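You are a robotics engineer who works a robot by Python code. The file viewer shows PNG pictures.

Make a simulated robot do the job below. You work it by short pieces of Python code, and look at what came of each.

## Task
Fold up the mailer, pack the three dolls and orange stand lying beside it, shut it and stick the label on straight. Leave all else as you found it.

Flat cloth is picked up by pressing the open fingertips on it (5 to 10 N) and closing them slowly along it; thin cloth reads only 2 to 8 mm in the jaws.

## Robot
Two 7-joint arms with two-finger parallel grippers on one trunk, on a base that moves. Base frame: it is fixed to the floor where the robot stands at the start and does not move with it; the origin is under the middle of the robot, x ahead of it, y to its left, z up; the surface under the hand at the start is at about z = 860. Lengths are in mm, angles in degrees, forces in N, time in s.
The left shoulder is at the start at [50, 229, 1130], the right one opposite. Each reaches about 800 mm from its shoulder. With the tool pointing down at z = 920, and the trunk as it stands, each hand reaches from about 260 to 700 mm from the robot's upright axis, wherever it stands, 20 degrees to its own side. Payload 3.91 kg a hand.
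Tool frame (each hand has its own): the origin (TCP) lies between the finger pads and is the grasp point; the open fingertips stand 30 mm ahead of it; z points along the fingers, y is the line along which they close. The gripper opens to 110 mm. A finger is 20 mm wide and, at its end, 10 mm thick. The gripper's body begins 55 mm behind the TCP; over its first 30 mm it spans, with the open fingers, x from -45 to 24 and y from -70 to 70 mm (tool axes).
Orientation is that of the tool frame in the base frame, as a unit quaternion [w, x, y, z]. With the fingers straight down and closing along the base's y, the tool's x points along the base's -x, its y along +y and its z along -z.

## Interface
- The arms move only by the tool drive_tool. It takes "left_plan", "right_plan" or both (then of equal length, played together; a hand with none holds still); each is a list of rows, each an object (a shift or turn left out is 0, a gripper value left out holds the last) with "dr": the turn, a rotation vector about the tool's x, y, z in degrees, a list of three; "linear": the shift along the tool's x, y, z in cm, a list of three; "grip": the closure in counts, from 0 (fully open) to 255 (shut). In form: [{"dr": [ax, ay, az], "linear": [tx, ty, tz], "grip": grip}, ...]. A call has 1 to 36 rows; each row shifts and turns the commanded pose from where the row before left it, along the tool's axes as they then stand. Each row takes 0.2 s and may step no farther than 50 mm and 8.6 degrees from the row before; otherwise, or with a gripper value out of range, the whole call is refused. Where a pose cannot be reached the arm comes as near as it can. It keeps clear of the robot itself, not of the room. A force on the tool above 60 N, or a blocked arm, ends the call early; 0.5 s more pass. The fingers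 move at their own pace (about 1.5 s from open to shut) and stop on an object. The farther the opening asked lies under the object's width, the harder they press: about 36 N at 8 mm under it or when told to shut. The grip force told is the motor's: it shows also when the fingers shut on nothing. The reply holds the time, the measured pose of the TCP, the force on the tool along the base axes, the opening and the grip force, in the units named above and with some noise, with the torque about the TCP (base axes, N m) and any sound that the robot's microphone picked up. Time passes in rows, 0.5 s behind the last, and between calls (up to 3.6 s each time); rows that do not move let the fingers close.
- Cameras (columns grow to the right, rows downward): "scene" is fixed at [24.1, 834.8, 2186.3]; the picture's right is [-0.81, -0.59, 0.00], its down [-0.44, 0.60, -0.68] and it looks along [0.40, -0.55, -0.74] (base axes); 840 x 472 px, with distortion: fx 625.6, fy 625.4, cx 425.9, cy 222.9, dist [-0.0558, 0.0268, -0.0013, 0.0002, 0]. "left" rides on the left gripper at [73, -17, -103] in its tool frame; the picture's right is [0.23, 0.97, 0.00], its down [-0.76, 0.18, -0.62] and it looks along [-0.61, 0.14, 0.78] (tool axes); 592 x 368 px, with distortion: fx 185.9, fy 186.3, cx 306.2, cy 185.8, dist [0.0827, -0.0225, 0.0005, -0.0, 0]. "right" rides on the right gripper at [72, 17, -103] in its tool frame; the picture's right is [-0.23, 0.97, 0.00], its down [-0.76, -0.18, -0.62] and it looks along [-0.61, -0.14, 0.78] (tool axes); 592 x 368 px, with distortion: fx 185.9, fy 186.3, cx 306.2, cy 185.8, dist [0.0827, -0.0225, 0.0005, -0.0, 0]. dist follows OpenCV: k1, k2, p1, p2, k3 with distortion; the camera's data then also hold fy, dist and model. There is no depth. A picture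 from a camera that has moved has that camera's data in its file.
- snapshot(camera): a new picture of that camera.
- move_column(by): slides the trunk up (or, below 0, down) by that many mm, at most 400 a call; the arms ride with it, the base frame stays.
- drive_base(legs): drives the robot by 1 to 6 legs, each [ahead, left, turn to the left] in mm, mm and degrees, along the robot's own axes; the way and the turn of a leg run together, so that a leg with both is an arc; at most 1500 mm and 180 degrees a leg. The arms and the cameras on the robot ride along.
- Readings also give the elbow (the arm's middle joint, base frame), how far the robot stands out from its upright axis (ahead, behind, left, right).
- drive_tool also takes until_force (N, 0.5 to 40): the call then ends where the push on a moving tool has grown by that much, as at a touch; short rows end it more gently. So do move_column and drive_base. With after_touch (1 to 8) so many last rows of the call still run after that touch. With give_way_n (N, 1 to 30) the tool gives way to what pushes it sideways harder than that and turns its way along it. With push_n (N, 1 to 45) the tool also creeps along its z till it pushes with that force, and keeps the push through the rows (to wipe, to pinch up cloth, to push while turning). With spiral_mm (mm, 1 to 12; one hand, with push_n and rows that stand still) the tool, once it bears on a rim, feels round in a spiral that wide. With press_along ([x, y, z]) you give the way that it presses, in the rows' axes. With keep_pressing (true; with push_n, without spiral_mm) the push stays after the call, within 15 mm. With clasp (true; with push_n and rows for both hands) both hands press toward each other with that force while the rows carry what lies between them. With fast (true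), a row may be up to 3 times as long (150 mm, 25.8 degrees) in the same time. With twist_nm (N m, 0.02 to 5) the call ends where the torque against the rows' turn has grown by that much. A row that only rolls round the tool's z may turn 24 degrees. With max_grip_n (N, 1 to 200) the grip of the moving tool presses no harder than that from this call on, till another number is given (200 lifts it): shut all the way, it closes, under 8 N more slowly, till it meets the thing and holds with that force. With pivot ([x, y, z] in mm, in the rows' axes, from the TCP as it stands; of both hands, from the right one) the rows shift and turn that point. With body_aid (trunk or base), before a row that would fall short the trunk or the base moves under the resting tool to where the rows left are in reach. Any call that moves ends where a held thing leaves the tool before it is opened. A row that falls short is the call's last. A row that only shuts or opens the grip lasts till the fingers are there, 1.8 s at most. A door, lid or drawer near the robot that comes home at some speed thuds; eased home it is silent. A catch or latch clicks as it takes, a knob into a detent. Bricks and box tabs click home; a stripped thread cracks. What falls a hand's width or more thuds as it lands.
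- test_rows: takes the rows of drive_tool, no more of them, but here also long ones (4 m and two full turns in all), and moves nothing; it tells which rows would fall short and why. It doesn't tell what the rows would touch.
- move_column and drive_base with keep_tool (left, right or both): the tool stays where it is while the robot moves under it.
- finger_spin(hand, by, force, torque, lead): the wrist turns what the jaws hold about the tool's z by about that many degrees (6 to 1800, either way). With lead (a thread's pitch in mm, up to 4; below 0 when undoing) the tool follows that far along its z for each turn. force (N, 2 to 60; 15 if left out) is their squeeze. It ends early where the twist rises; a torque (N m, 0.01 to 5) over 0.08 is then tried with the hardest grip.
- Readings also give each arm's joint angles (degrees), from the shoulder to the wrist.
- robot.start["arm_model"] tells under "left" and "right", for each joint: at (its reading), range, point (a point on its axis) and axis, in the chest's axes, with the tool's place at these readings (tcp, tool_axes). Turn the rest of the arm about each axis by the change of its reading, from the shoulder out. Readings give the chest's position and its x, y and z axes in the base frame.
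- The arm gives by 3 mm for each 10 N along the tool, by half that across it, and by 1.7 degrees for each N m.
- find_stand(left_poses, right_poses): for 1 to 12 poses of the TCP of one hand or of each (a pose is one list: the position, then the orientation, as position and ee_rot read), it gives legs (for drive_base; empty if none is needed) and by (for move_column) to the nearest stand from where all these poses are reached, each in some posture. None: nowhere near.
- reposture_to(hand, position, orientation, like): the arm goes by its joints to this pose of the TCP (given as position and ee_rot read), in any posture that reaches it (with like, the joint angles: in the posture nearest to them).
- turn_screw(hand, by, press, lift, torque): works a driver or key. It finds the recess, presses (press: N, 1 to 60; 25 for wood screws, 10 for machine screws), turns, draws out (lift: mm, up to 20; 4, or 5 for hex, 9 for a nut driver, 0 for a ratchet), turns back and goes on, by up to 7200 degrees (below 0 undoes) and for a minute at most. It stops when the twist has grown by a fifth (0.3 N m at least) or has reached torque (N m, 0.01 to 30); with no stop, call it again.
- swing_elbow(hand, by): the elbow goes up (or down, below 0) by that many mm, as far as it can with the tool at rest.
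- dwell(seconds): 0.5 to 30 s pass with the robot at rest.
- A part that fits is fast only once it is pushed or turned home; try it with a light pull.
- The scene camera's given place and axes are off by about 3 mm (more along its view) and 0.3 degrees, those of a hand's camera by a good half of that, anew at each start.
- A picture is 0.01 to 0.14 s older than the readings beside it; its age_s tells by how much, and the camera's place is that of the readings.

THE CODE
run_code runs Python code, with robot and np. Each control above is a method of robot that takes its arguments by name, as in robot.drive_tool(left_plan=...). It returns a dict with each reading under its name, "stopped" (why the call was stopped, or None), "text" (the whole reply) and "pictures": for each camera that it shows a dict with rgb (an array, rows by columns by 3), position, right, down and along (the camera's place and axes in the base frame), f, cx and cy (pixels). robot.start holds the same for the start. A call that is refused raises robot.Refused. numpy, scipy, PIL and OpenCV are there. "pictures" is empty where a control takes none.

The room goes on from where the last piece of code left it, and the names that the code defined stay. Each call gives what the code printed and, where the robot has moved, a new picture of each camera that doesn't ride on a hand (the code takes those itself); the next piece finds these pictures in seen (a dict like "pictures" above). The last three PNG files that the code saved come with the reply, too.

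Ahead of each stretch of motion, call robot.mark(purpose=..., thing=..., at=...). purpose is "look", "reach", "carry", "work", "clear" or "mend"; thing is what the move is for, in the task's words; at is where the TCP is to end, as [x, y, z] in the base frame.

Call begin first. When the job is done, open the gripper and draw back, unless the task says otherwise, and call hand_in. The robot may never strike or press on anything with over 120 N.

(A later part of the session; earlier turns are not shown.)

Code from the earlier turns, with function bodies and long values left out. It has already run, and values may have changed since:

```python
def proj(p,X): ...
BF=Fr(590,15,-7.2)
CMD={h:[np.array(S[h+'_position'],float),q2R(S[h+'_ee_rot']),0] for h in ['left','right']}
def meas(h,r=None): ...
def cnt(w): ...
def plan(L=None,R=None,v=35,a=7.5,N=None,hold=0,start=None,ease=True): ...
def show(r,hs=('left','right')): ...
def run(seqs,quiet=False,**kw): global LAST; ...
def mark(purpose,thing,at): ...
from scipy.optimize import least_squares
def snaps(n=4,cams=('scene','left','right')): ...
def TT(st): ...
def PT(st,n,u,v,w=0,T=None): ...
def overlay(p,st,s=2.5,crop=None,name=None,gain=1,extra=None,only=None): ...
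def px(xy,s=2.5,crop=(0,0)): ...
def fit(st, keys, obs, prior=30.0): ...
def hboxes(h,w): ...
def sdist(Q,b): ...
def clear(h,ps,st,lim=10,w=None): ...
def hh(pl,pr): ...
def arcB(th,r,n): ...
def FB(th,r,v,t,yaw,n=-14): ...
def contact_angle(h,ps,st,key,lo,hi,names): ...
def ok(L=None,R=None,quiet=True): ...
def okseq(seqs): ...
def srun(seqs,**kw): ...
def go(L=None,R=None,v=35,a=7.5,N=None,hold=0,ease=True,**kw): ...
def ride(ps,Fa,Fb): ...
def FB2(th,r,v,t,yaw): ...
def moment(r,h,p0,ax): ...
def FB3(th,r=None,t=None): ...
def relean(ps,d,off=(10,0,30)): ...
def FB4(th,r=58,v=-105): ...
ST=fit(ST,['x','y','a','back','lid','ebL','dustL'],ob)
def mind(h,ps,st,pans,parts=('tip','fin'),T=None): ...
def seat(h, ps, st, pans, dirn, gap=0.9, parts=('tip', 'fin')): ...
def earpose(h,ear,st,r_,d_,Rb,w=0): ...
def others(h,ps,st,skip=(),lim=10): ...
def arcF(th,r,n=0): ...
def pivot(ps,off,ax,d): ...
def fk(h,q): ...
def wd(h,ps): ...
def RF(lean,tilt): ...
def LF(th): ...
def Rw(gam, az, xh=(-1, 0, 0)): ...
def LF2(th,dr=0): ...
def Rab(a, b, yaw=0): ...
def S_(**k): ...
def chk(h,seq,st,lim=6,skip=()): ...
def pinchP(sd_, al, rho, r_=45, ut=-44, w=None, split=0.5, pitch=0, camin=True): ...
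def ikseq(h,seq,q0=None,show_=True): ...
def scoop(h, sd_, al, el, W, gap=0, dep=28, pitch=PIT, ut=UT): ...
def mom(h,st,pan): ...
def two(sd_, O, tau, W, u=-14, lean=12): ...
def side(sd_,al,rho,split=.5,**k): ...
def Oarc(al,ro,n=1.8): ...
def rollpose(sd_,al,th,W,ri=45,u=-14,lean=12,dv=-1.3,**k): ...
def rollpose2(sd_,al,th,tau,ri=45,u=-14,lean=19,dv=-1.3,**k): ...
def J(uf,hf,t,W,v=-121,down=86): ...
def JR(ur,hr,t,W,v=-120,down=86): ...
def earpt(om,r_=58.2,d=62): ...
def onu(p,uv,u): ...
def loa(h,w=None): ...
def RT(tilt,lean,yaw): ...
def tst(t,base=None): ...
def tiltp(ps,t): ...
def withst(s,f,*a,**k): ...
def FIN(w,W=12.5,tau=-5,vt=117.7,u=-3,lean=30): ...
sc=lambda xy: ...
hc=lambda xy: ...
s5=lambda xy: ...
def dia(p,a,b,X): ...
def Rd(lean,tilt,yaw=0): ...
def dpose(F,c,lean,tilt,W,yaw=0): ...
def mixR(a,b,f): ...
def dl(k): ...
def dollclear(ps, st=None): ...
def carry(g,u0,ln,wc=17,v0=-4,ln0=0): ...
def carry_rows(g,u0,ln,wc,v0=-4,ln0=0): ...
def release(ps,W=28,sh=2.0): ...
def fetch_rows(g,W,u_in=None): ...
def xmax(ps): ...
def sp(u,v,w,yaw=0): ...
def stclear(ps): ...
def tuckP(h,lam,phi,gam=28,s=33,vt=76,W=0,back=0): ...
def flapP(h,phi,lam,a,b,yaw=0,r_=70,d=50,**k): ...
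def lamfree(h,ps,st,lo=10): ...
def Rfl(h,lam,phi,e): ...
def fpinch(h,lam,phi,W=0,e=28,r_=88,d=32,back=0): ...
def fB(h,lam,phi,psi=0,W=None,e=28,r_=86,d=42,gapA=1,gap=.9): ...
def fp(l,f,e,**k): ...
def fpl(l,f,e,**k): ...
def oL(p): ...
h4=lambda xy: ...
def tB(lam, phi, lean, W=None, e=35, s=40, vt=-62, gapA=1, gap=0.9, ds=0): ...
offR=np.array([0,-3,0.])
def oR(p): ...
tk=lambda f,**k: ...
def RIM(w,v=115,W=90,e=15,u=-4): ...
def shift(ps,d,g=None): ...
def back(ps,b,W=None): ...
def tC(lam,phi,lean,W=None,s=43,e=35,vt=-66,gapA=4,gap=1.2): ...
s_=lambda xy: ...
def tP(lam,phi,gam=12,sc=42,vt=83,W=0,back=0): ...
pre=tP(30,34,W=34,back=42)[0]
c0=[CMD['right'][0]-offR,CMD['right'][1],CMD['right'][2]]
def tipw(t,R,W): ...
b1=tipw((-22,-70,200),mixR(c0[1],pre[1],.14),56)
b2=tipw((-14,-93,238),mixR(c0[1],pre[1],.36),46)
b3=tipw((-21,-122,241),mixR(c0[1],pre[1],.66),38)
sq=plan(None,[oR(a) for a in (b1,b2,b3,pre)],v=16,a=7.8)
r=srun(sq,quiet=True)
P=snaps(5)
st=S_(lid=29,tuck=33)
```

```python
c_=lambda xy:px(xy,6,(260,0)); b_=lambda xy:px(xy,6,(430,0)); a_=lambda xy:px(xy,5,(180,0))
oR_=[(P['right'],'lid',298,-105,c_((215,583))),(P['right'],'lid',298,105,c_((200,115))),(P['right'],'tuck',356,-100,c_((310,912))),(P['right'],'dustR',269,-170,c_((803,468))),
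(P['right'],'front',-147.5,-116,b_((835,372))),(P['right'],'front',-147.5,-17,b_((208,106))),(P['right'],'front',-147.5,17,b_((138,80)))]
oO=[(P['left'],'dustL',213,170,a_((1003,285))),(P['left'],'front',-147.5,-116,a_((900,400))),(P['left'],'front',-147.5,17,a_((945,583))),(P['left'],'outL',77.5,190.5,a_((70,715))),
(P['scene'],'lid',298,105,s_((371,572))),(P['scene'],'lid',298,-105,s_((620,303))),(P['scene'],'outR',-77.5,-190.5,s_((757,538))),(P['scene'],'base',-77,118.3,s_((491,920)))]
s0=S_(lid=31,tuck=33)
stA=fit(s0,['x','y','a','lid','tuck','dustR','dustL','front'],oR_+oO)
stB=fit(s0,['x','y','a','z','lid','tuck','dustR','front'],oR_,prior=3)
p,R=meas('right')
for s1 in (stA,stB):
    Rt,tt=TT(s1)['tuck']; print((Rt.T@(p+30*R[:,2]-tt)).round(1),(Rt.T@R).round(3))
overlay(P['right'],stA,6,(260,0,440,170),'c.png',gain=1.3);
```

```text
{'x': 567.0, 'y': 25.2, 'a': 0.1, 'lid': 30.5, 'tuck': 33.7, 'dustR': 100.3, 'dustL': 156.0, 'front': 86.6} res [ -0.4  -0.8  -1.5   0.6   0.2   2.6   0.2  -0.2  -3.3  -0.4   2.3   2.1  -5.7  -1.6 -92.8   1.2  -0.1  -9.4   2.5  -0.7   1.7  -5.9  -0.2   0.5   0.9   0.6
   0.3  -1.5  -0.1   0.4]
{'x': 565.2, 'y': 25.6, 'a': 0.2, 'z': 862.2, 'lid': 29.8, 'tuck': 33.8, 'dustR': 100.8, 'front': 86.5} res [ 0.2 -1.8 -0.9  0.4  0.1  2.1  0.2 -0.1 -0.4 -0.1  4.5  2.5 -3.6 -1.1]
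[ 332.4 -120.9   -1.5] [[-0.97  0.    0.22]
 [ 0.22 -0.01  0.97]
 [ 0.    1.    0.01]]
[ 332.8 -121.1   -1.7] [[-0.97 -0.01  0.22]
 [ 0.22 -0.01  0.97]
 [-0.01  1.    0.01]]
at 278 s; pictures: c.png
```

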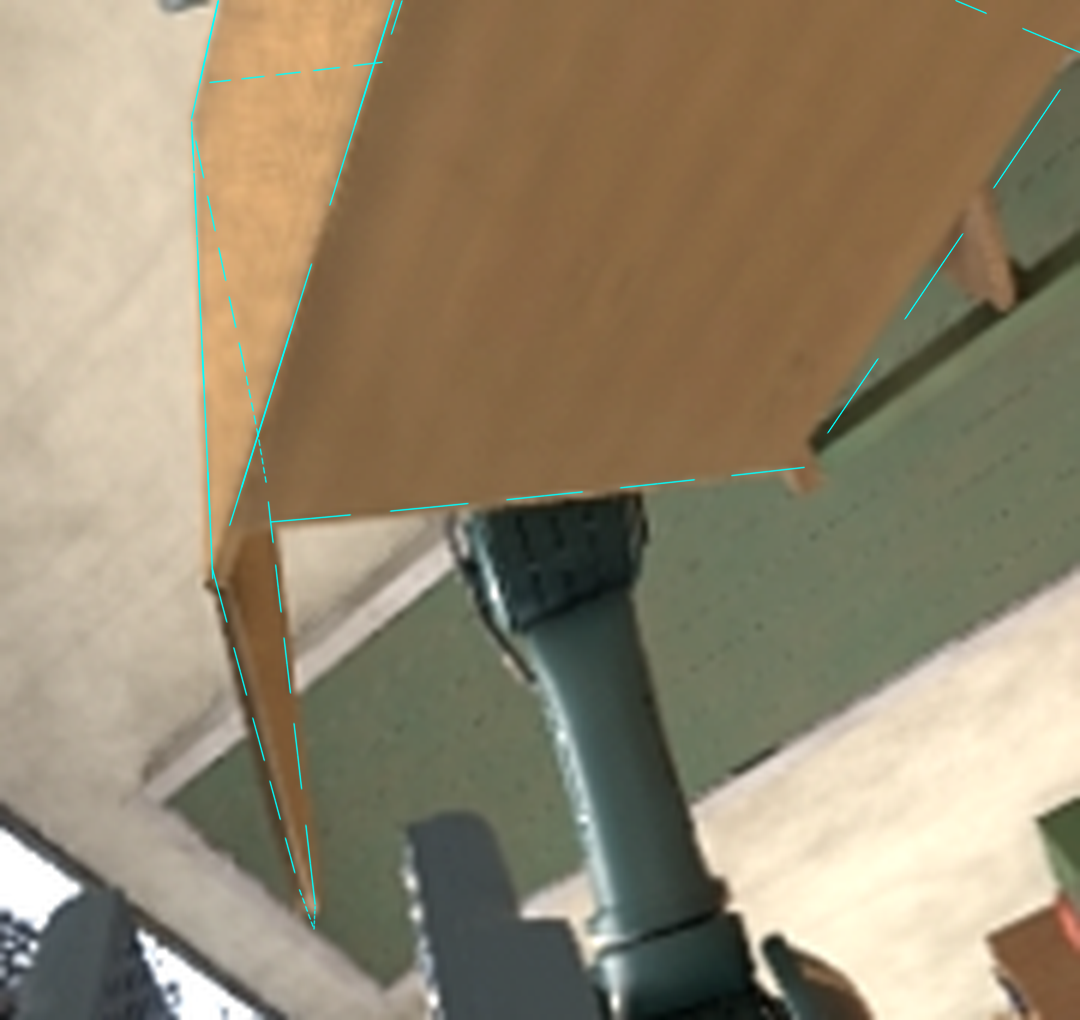

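```python
ST.update(x=566.7,y=25.7,a=.25,front=86.3,dustR=100,dustL=97); BF.set(566.7,25.7,.25,862)
offR=np.array([.3,-3.,.5])
g1=oR(tP(30.4,33.7,W=22,back=6)[0]); g2=oR(tP(30.4,33.7,W=8)[0])
sq=plan(None,[g1,g2],v=14)
sq['right']+= [[g2[0],g2[1],255]]
print([clear('right',[q[0]-offR,q[1],q[2]],S_(lid=30.4,tuck=33.7),lim=5)[:1] for q in sq['right']])
mark('reach','mailer lid',g2[0])
r=srun(sq,quiet=True); show(r,('right',))
if 1<r['right_gripper_width']<4 and r['right_grasp_force']>25:
    pp=[(36,43),(44,59),(51,76),(56,89),(60,97),(62.5,100)]
    wR=[oR(tP(*a)[0]) for a in pp]
    mark('work','mailer lid',wR[-1][0])
    r=go(None,wR,v=14,a=6,quiet=True); show(r); print(r['right_ft_torque'])
P=snaps(5)
st=S_(lid=62.5,tuck=100)
overlay(P['scene'],st,5,(340,150,560,370),'a.png')
overlay(P['left'],st,2.5,None,'b.png')
overlay(P['right'],st,2.5,None,'c.png');
```

```text
[[], [], [], [(3.2, 'tip-', 'tuck', (349, -101))], [(-0.9, 'tip-', 'tuck', (346, -98))]]
t 280.0 stopped: None {}
right tipB [-36.6 -83.9 224.8] err [-1.1  2.1  0.4] rot 0.3 F [0.8, -0.6, 0.0] w 1.9 gf 36.3 q [85.9, 37.8, -95.7, 67.6, 8.6, 72.0, 15.4]
  > right joints allow a turn about the tool's z of: [180.0, -210.0]
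t 284.0 stopped: None {}
left tipB [ -4.8 115.3  80.1] err [ 1.2  3.5 13.5] rot 2.0 F [-0.8, 1.4, 21.1] w 90.9 gf 0.2 q [71.8, 43.5, -85.5, 61.5, -16.8, 68.8, -99.4]
right tipB [-68.8 -83.3 100.8] err [-1.2  2.6 -1.2] rot 0.5 F [1.7, 4.4, 0.6] w 1.9 gf 36.2 q [68.4, 45.3, -81.0, 82.4, -21.6, 56.4, -74.0]
  > right joints allow a turn about the tool's z of: [280.0, -110.0]
[0.3, 0.32, -0.05]
at 284 s; pictures: scene, a.png, b.png, c.png
```

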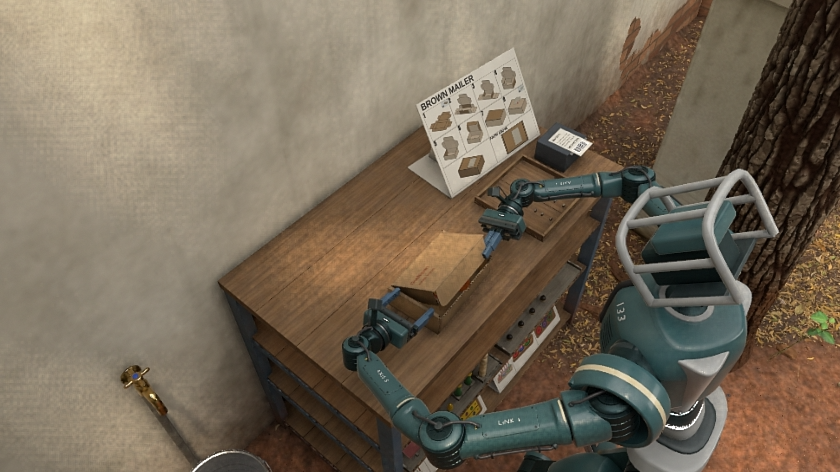

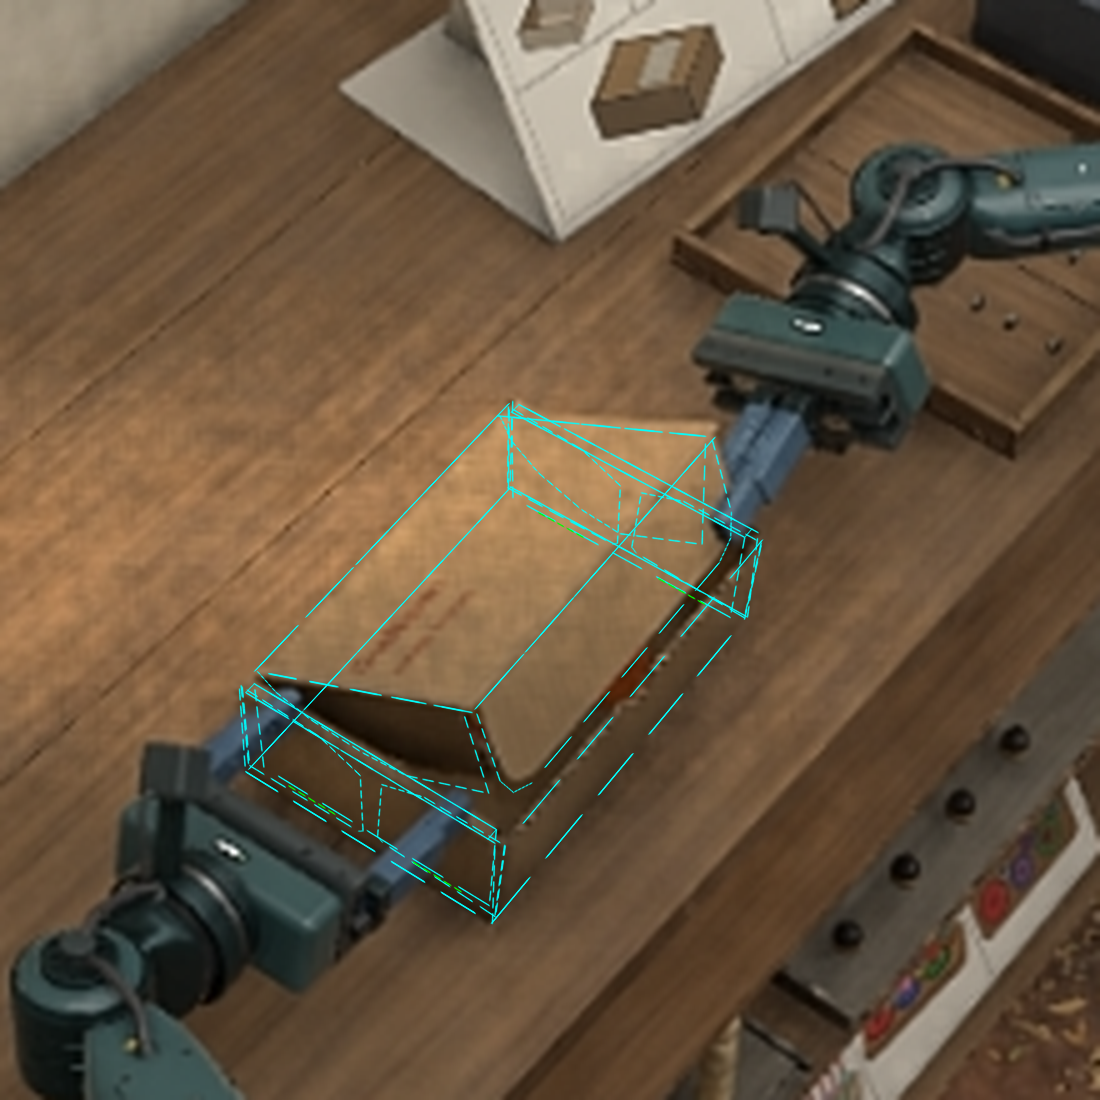

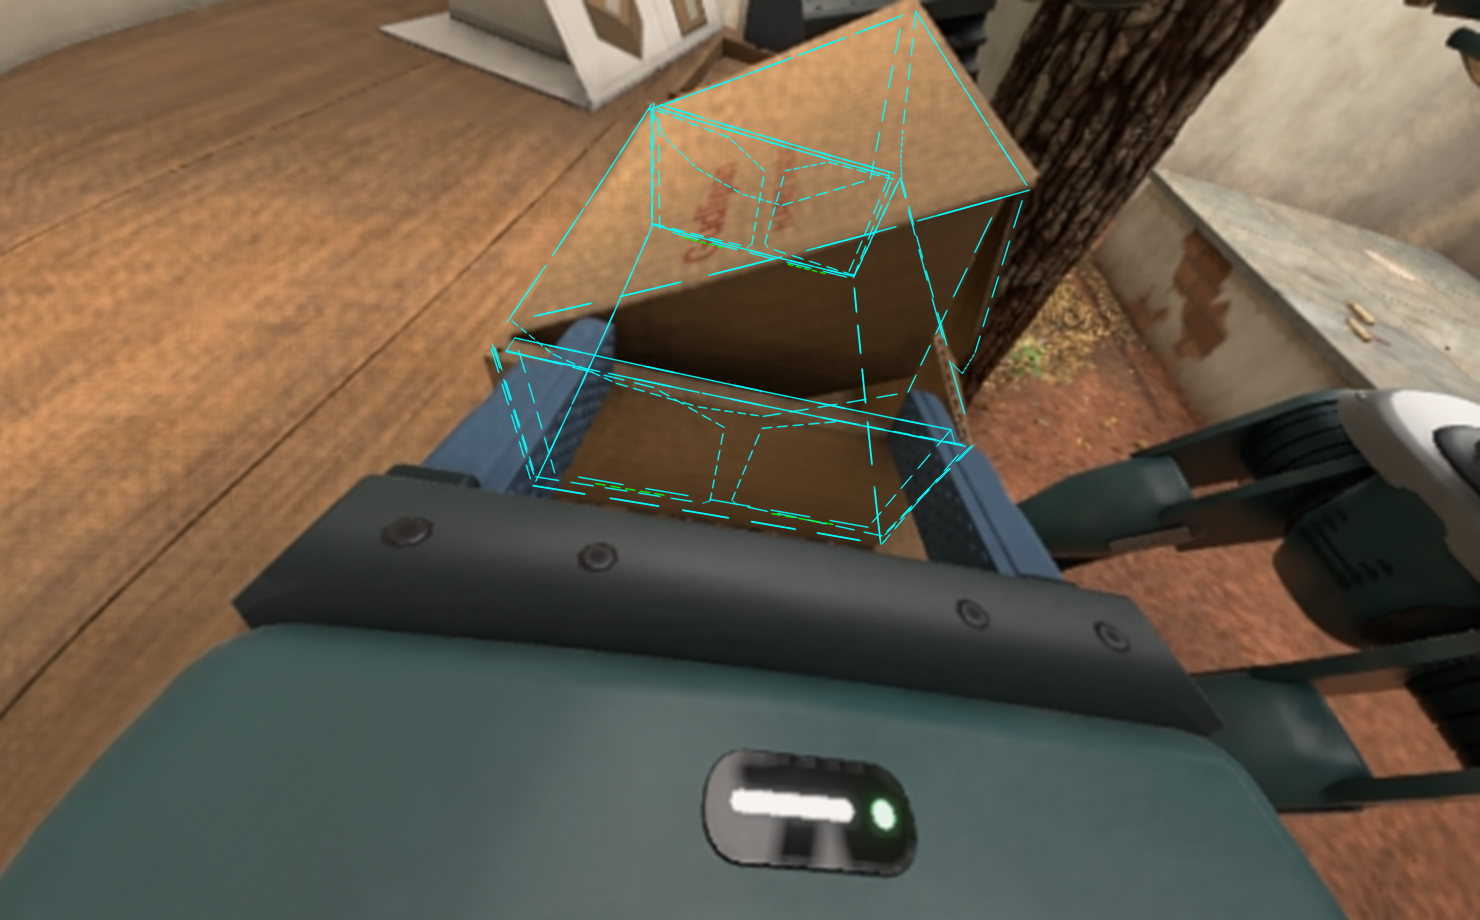

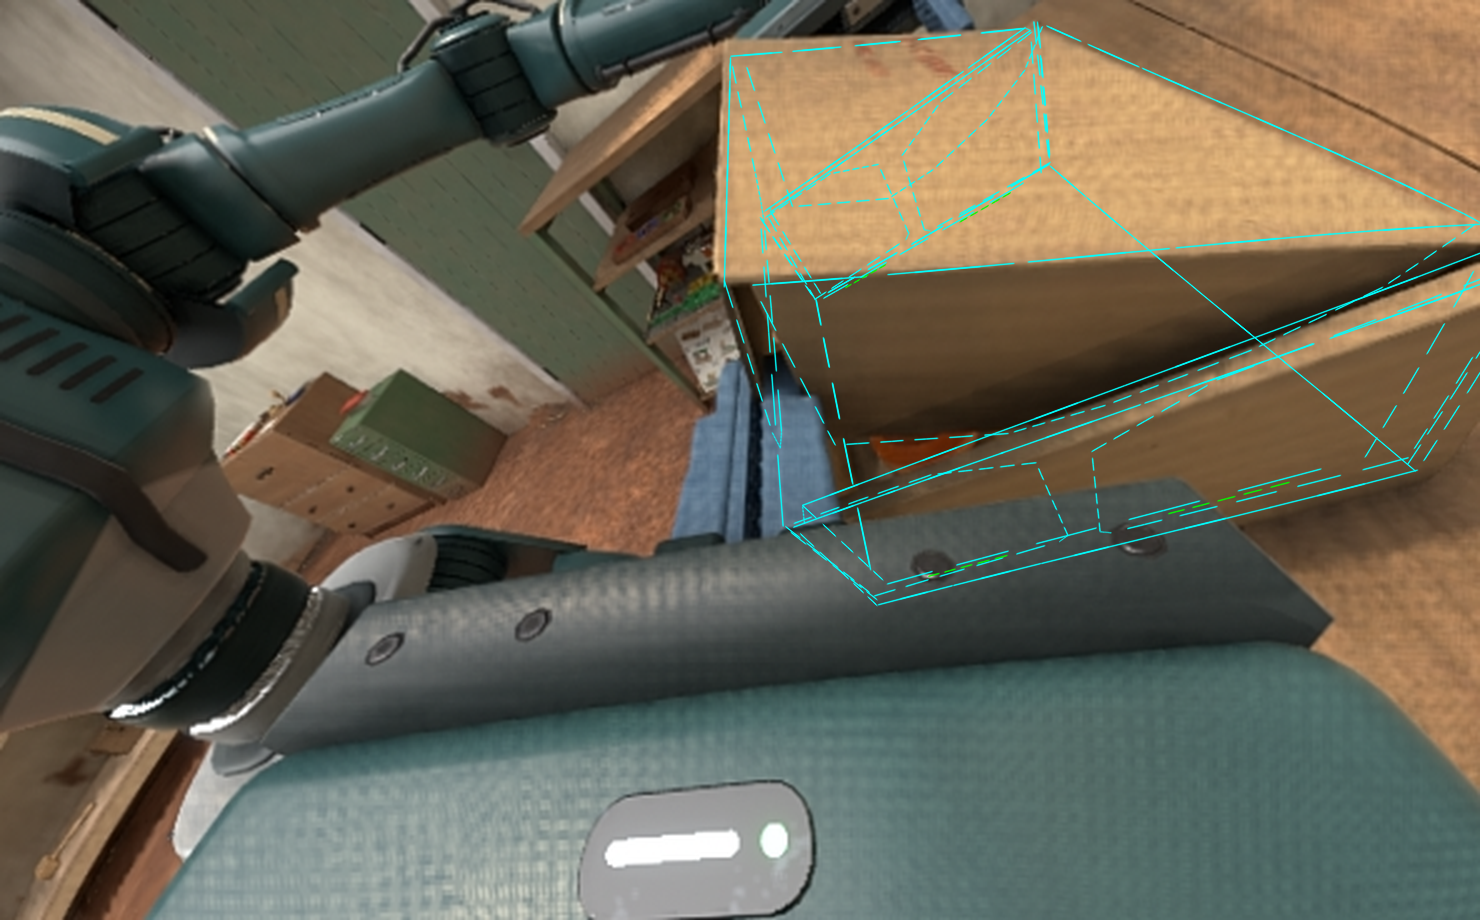

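```python
overlay(P['left'],None,8,(330,50,440,190),'a.png',gain=1.6)
overlay(P['scene'],None,10,(410,220,510,330),'b.png',gain=1.4)
overlay(P['right'],None,7,(270,90,420,230),'c.png',gain=1.3);
```

```text
at 284 s; pictures: a.png, b.png, c.png
```

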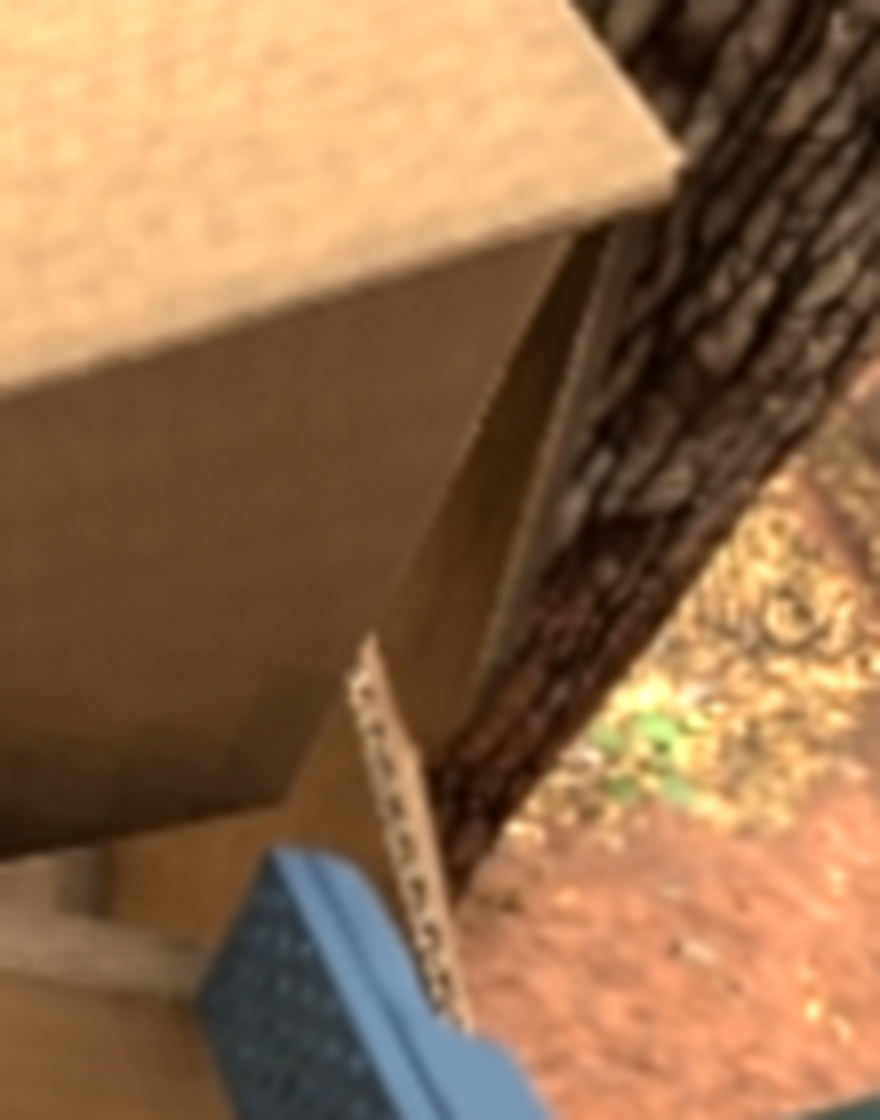

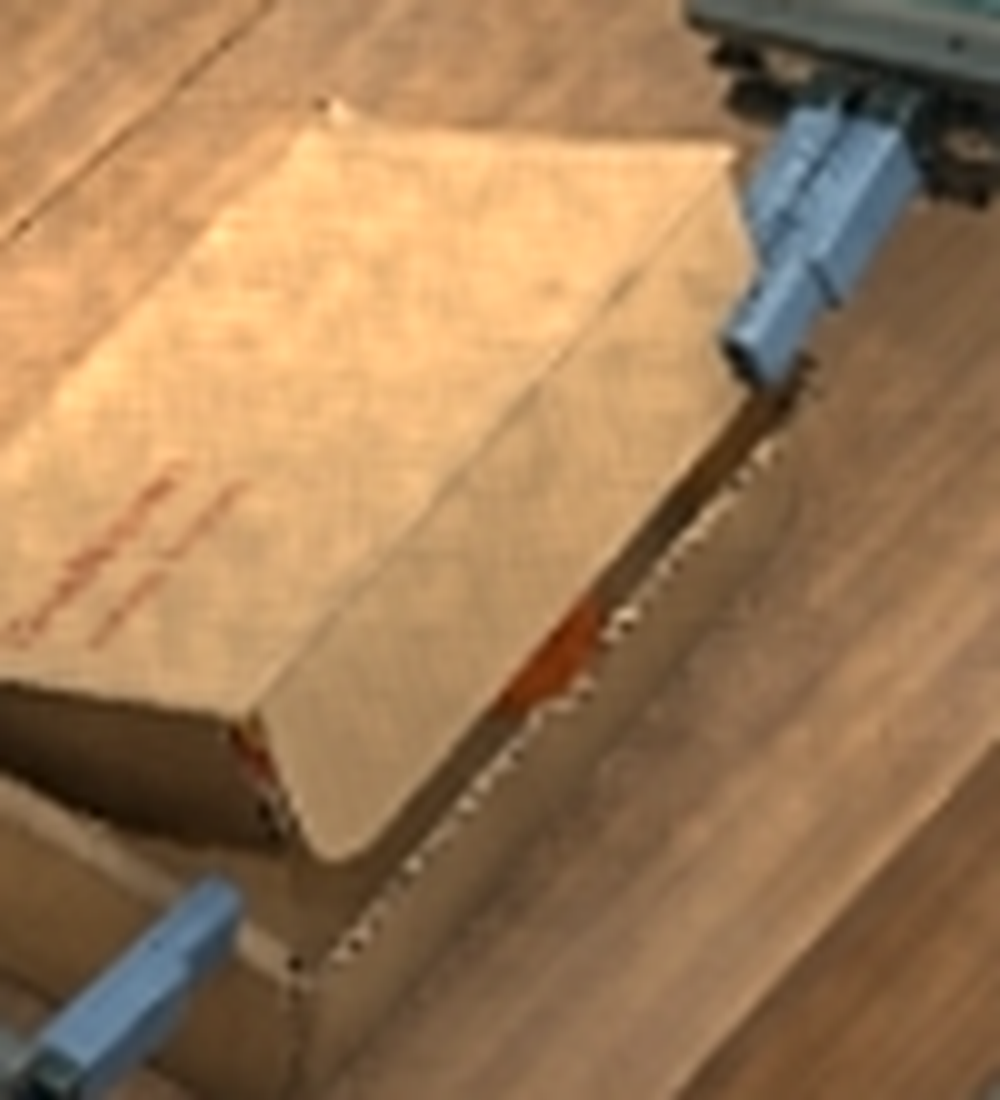

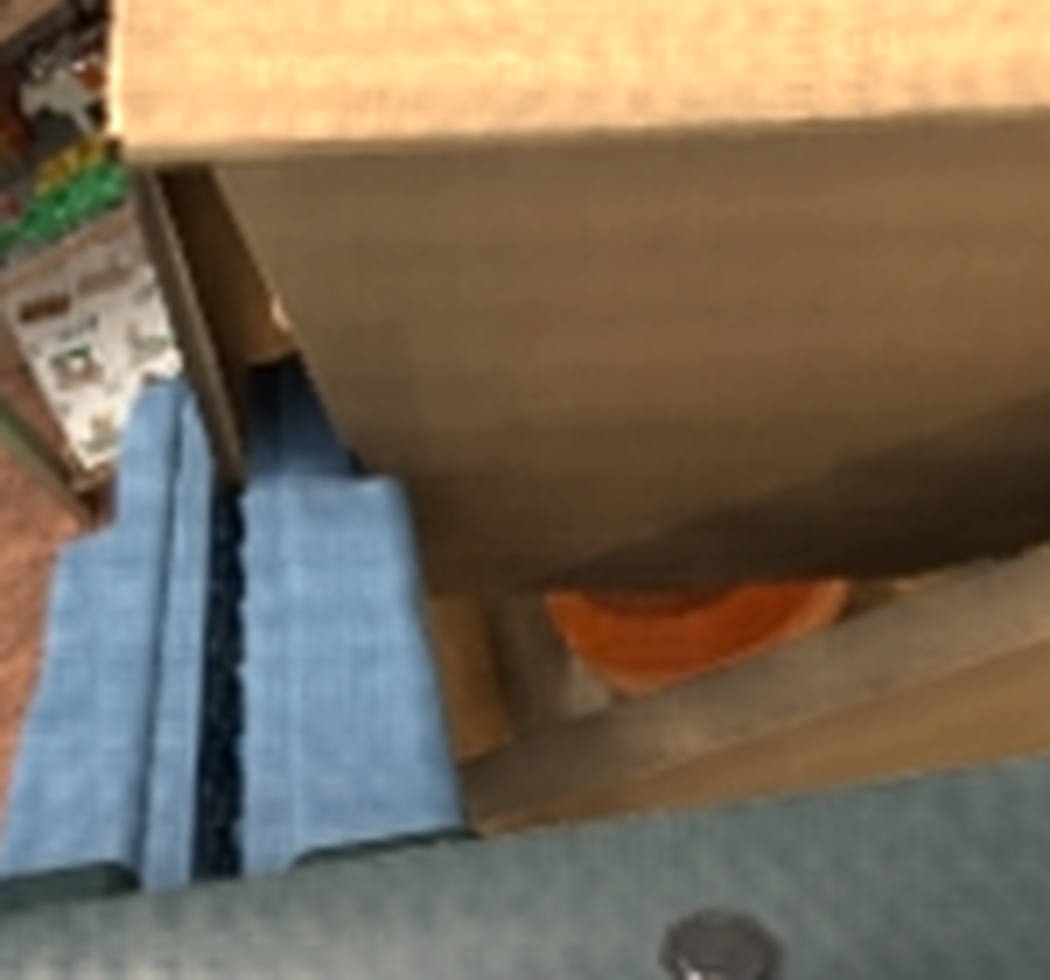

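```python
def efit(st,keys,pts,edges,prior=10.,quiet=False):
    def f(x):
        s=dict(st); s.update(zip(keys,x)); T=TT(s); out=[]
        for p,n,c,uv in pts: out+=list(proj(p,PT(s,n,*c,T=T))[0]-uv)
        for p,n,a,b,uvs in edges:
            L=proj(p,np.linspace(PT(s,n,*a,T=T),PT(s,n,*b,T=T),40))
            for uv in uvs:
                i=np.clip(np.linalg.norm(L-uv,axis=1).argmin(),1,38); t=L[i+1]-L[i-1]; t/=np.linalg.norm(t); d=uv-L[i]; out.append(t[0]*d[1]-t[1]*d[0])
        return np.r_[out,(x-np.array([st[k] for k in keys]))/prior]
    so=least_squares(f,[st[k] for k in keys],loss='soft_l1',diff_step=1e-4); s=dict(st); s.update(zip(keys,so.x))
    if not quiet: print({k:round(float(s[k]),1) for k in keys},'res',so.fun[:-len(keys)].round(1))
    return s
a_=lambda xy:px(xy,8,(330,50)); b_=lambda xy:px(xy,10,(410,220)); c_=lambda xy:px(xy,7,(270,90))
S,Lc=P['scene'],P['left']
pts=[(Lc,'lid',(298,105,-1.4),a_((683,160))),(S,'lid',(298,105,-1.4),b_((255,712))),(S,'lid',(298,-105,-1.4),b_((733,148))),(S,'lid',(148,-105,-1.4),b_((305,125))),(Lc,'outL',(77.5,190.5,0),px((487,358))),(Lc,'dustL',(269,170,0),a_((283,803)))]
edges=[(S,'tuck',(365,84,-1.4),(365,-84,-1.4),[b_(q) for q in ((400,820),(500,698),(600,574),(745,403))]),
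(S,'front',(-147.5,116,0),(-147.5,-116,0),[b_(q) for q in ((345,960),(480,790),(620,622),(770,455))]),
(Lc,'front',(-147.5,116,0),(-147.5,-116,0),[a_(q) for q in ((358,690),(400,850),(440,1000))]),
(Lc,'tuck',(365,84,1.4),(365,-84,1.4),[a_(q) for q in ((375,635),(410,735))]),
(Lc,'tuck',(298,102.5,1.4),(346,102.5,1.4),[a_(q) for q in ((605,260),(560,420),(515,570))])]
stC=efit(S_(lid=61,tuck=100,y=28.5),['x','y','a','lid','tuck','front','dustL'],pts,edges)
loc=lambda s,P_:(TT(s)['base'][0].T@(P_-TT(s)['base'][1])+[0,0,1.8]).round(1)
print('tuck tip',loc(stC,PT(stC,'tuck',365,0,-1.4)),'wall',loc(stC,PT(stC,'front',-147.5,0,1.4)))
for l in (64,65,66,67,68): print(l,loc(stC,PT(dict(stC,lid=l),'tuck',365,0,-1.4)))
p,R=meas('right'); Rt,tt=TT(stC)['tuck']; print((Rt.T@(p+30*R[:,2]-tt)).round(1),(Rt.T@R).round(3))
overlay(S,stC,10,(410,220,510,330),'b.png',gain=1.2,only=('tuck','front','lid'));overlay(Lc,stC,8,(330,50,440,190),'a.png',gain=1.6,only=('tuck','front','lid'));
```

```text
{'x': 566.0, 'y': 27.8, 'a': 0.0, 'lid': 61.1, 'tuck': 100.8, 'front': 89.0, 'dustL': 102.5} res [-0.7 -1.9 -2.5  0.3 -1.2  1.7 -1.4  0.8  0.5 -3.5 -1.1  0.2  0.2 -0.2 -0.7 -0.8  2.1  1.3  1.   1.6 -0.5 -0.5 -0.6  0.2  1.1  0.9  0.6  0.7]
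tuck tip [-75.1   0.   84.6] wall [-76.9  -0.   72.3]
64 [-75.5   0.   76.9]
65 [-75.5  -0.   74.3]
66 [-75.5   0.   71.6]
67 [-75.5   0.   68.9]
68 [-75.4  -0.   66.2]
[347.3 -85.6   0.2] [[-0.98 -0.01  0.2 ]
 [ 0.2   0.01  0.98]
 [-0.01  1.   -0.  ]]
at 284 s; pictures: b.png, a.png
```

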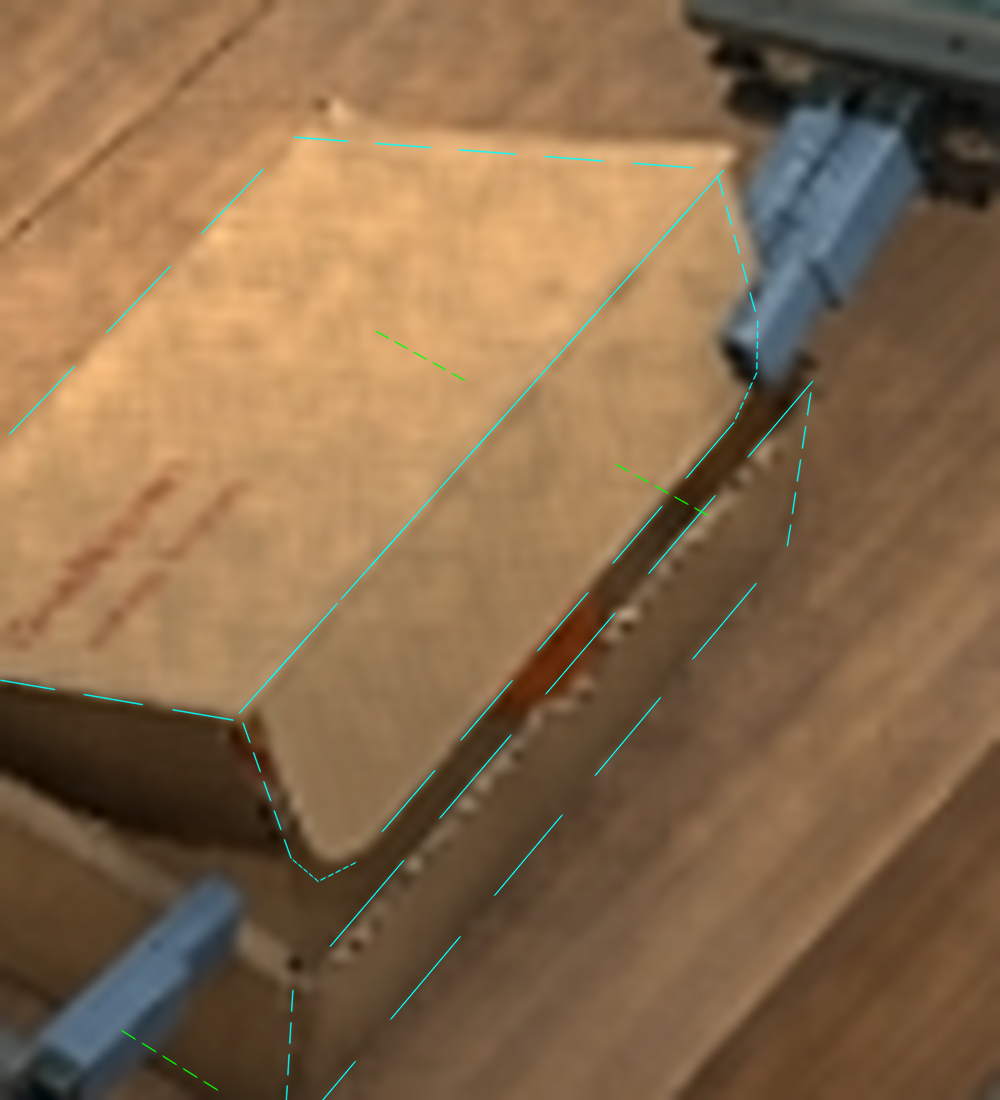

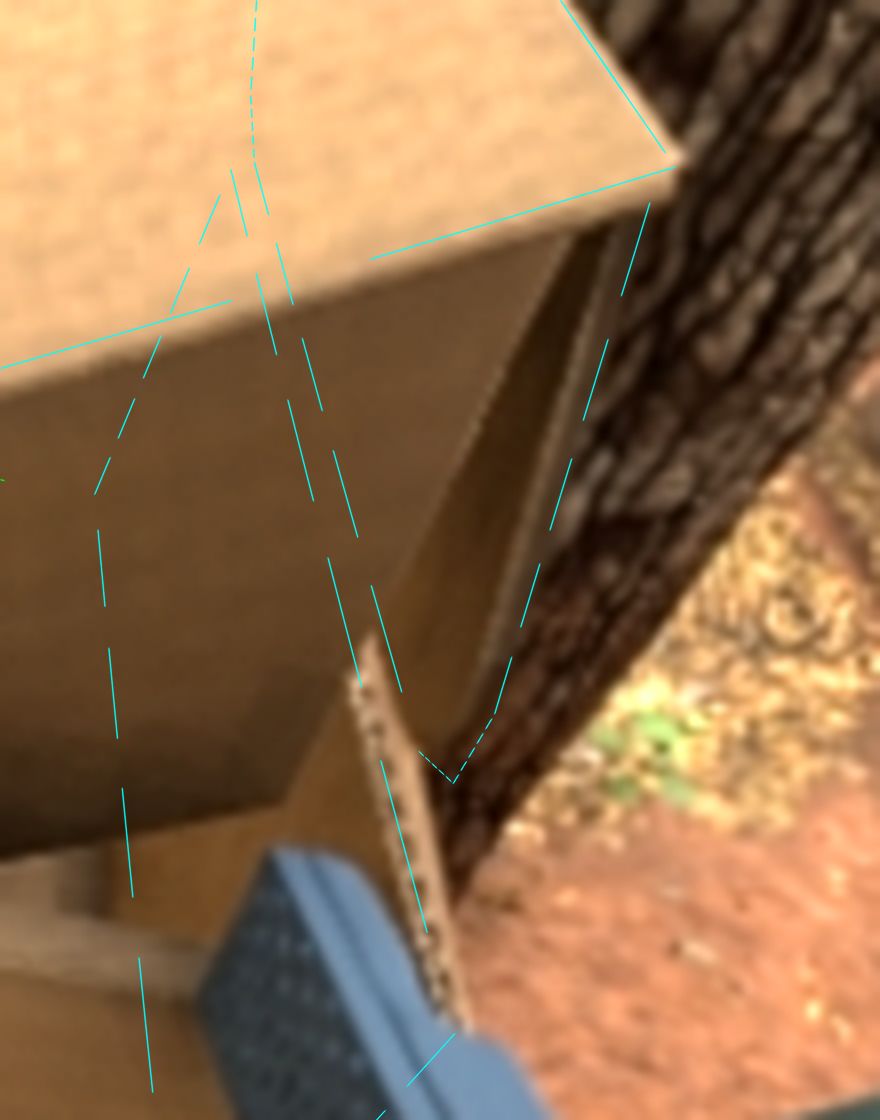

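```python
def edgepos(obs,x0):
    def f(x):
        out=[]
        for p,d,uvs in obs:
            L=proj(p,np.array([BF.W((x[0]+d[0],v,x[1]+d[1])) for v in np.linspace(-120,120,60)]))
            for uv in uvs:
                i=np.clip(np.linalg.norm(L-uv,axis=1).argmin(),1,58); t=L[i+1]-L[i-1]; t/=np.linalg.norm(t); e=uv-L[i]; out.append(t[0]*e[1]-t[1]*e[0])
        return out
    so=least_squares(f,x0,diff_step=1e-3); return so.x.round(1),np.round(so.fun,1)
print('wall top mid',edgepos([(S,(0,0),edges[1][4]),(Lc,(0,0),edges[2][4])],[-80,72]))
print('tuck tip outer',edgepos([(S,(0,0),edges[0][4]),(Lc,(2.7,-.8),edges[3][4])],[-75,84]))
print('crease outer',edgepos([(S,(0,0),[b_(q) for q in ((262,708),(440,495),(615,295),(733,150))]),(Lc,(0,0),[a_((683,158)),a_((575,5))]),(P['right'],(0,0),[c_((108,130)),c_((122,5)),px((725,42))])],[-57,146]))
q=[*meas('right'),cnt(2.5)]
for y in (-11,-1.2,1.2,11): print(y,BF.B(q[0]+q[1]@[-9.5,y,29.5]).round(1))
print(BF.B(q[0]+q[1]@[-10.5,17,0]).round(1))
```

```text
wall top mid (array([-81.4,  68.2]), array([-0.4,  0.3,  0.4, -0.3, -0.1, -0. ,  0.1]))
tuck tip outer (array([-75.3,  85.7]), array([-0.5, -0.1,  0.3,  0.3,  0.4, -0.4]))
crease outer (array([-53.8, 147.4]), array([-0.8,  0. ,  0.1,  0.9,  0.1,  0. , -0.4,  0.6, -0.6]))
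-11 [-82.2 -85.7  95.6]
-1.2 [-72.9 -85.7  92.5]
1.2 [-70.6 -85.7  91.7]
11 [-61.3 -85.7  88.6]
[ -54.  -114.8   91.3]
at 284 s; pictures: none, as the robot has not moved
```

```python
def tPg(l,f,dg,dv):
    q=oR(tP(l,f)[0]); q=pivot(q,(0,0,21),-q[1][:,1],dg); return [q[0]+BF.R@np.array([0,dv,0]),q[1],255]
wR=[tPg(65,100,2,1),tPg(67.5,100,4,2),tPg(69.3,99.5,5,2),tPg(70.6,98,5,2),tPg(71.6,96.5,5,2)]
for q in wR: print([BF.B(q[0]-offR+q[1]@c).round(1) for c in ([-9.5,-8,29.5],[-10.5,17,3])])
mark('work','mailer lid',wR[-1][0])
r=run({'right':wR},until_force=5); print(r['right_ft_torque'])
P=snaps(5)
overlay(P['left'],None,8,(330,50,440,190),'a.png',gain=1.6)
overlay(P['scene'],None,10,(410,220,510,330),'b.png',gain=1.4)
overlay(P['right'],None,2.5,None,'c.png',gain=1.2);
```

```text
[array([-79.4, -84.9,  88.1]), array([ -53.8, -110.8,   86.4])]
[array([-79.9, -84.3,  81. ]), array([ -54.1, -110. ,   81.3])]
[array([-80.6, -84.5,  76.1]), array([ -54.7, -110.1,   77.4])]
[array([-82. , -84.5,  73. ]), array([ -56.1, -110.1,   74.2])]
[array([-83.3, -84.5,  70.7]), array([ -57.5, -110.1,   71.7])]
t 285.6 stopped: None {}
left tipB [ -4.8 115.   80.1] err [ 1.2  3.2 13.5] rot 2.0 F [-1.1, 1.2, 20.8] w 90.4 gf 0.1 q [71.5, 43.3, -85.6, 61.2, -16.8, 68.9, -99.7]
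right tipB [-72.7 -82.7  79.2] err [0.6 1.3 0.5] rot 1.1 F [1.2, -2.5, 2.4] w 1.9 gf 35.7 q [68.7, 45.3, -83.1, 83.1, -25.9, 54.9, -78.0]
  > right joints allow a turn about the tool's z of: [290.0, -110.0]
[0.57, 0.11, -0.02]
at 286 s; pictures: scene, a.png, b.png, c.png
```

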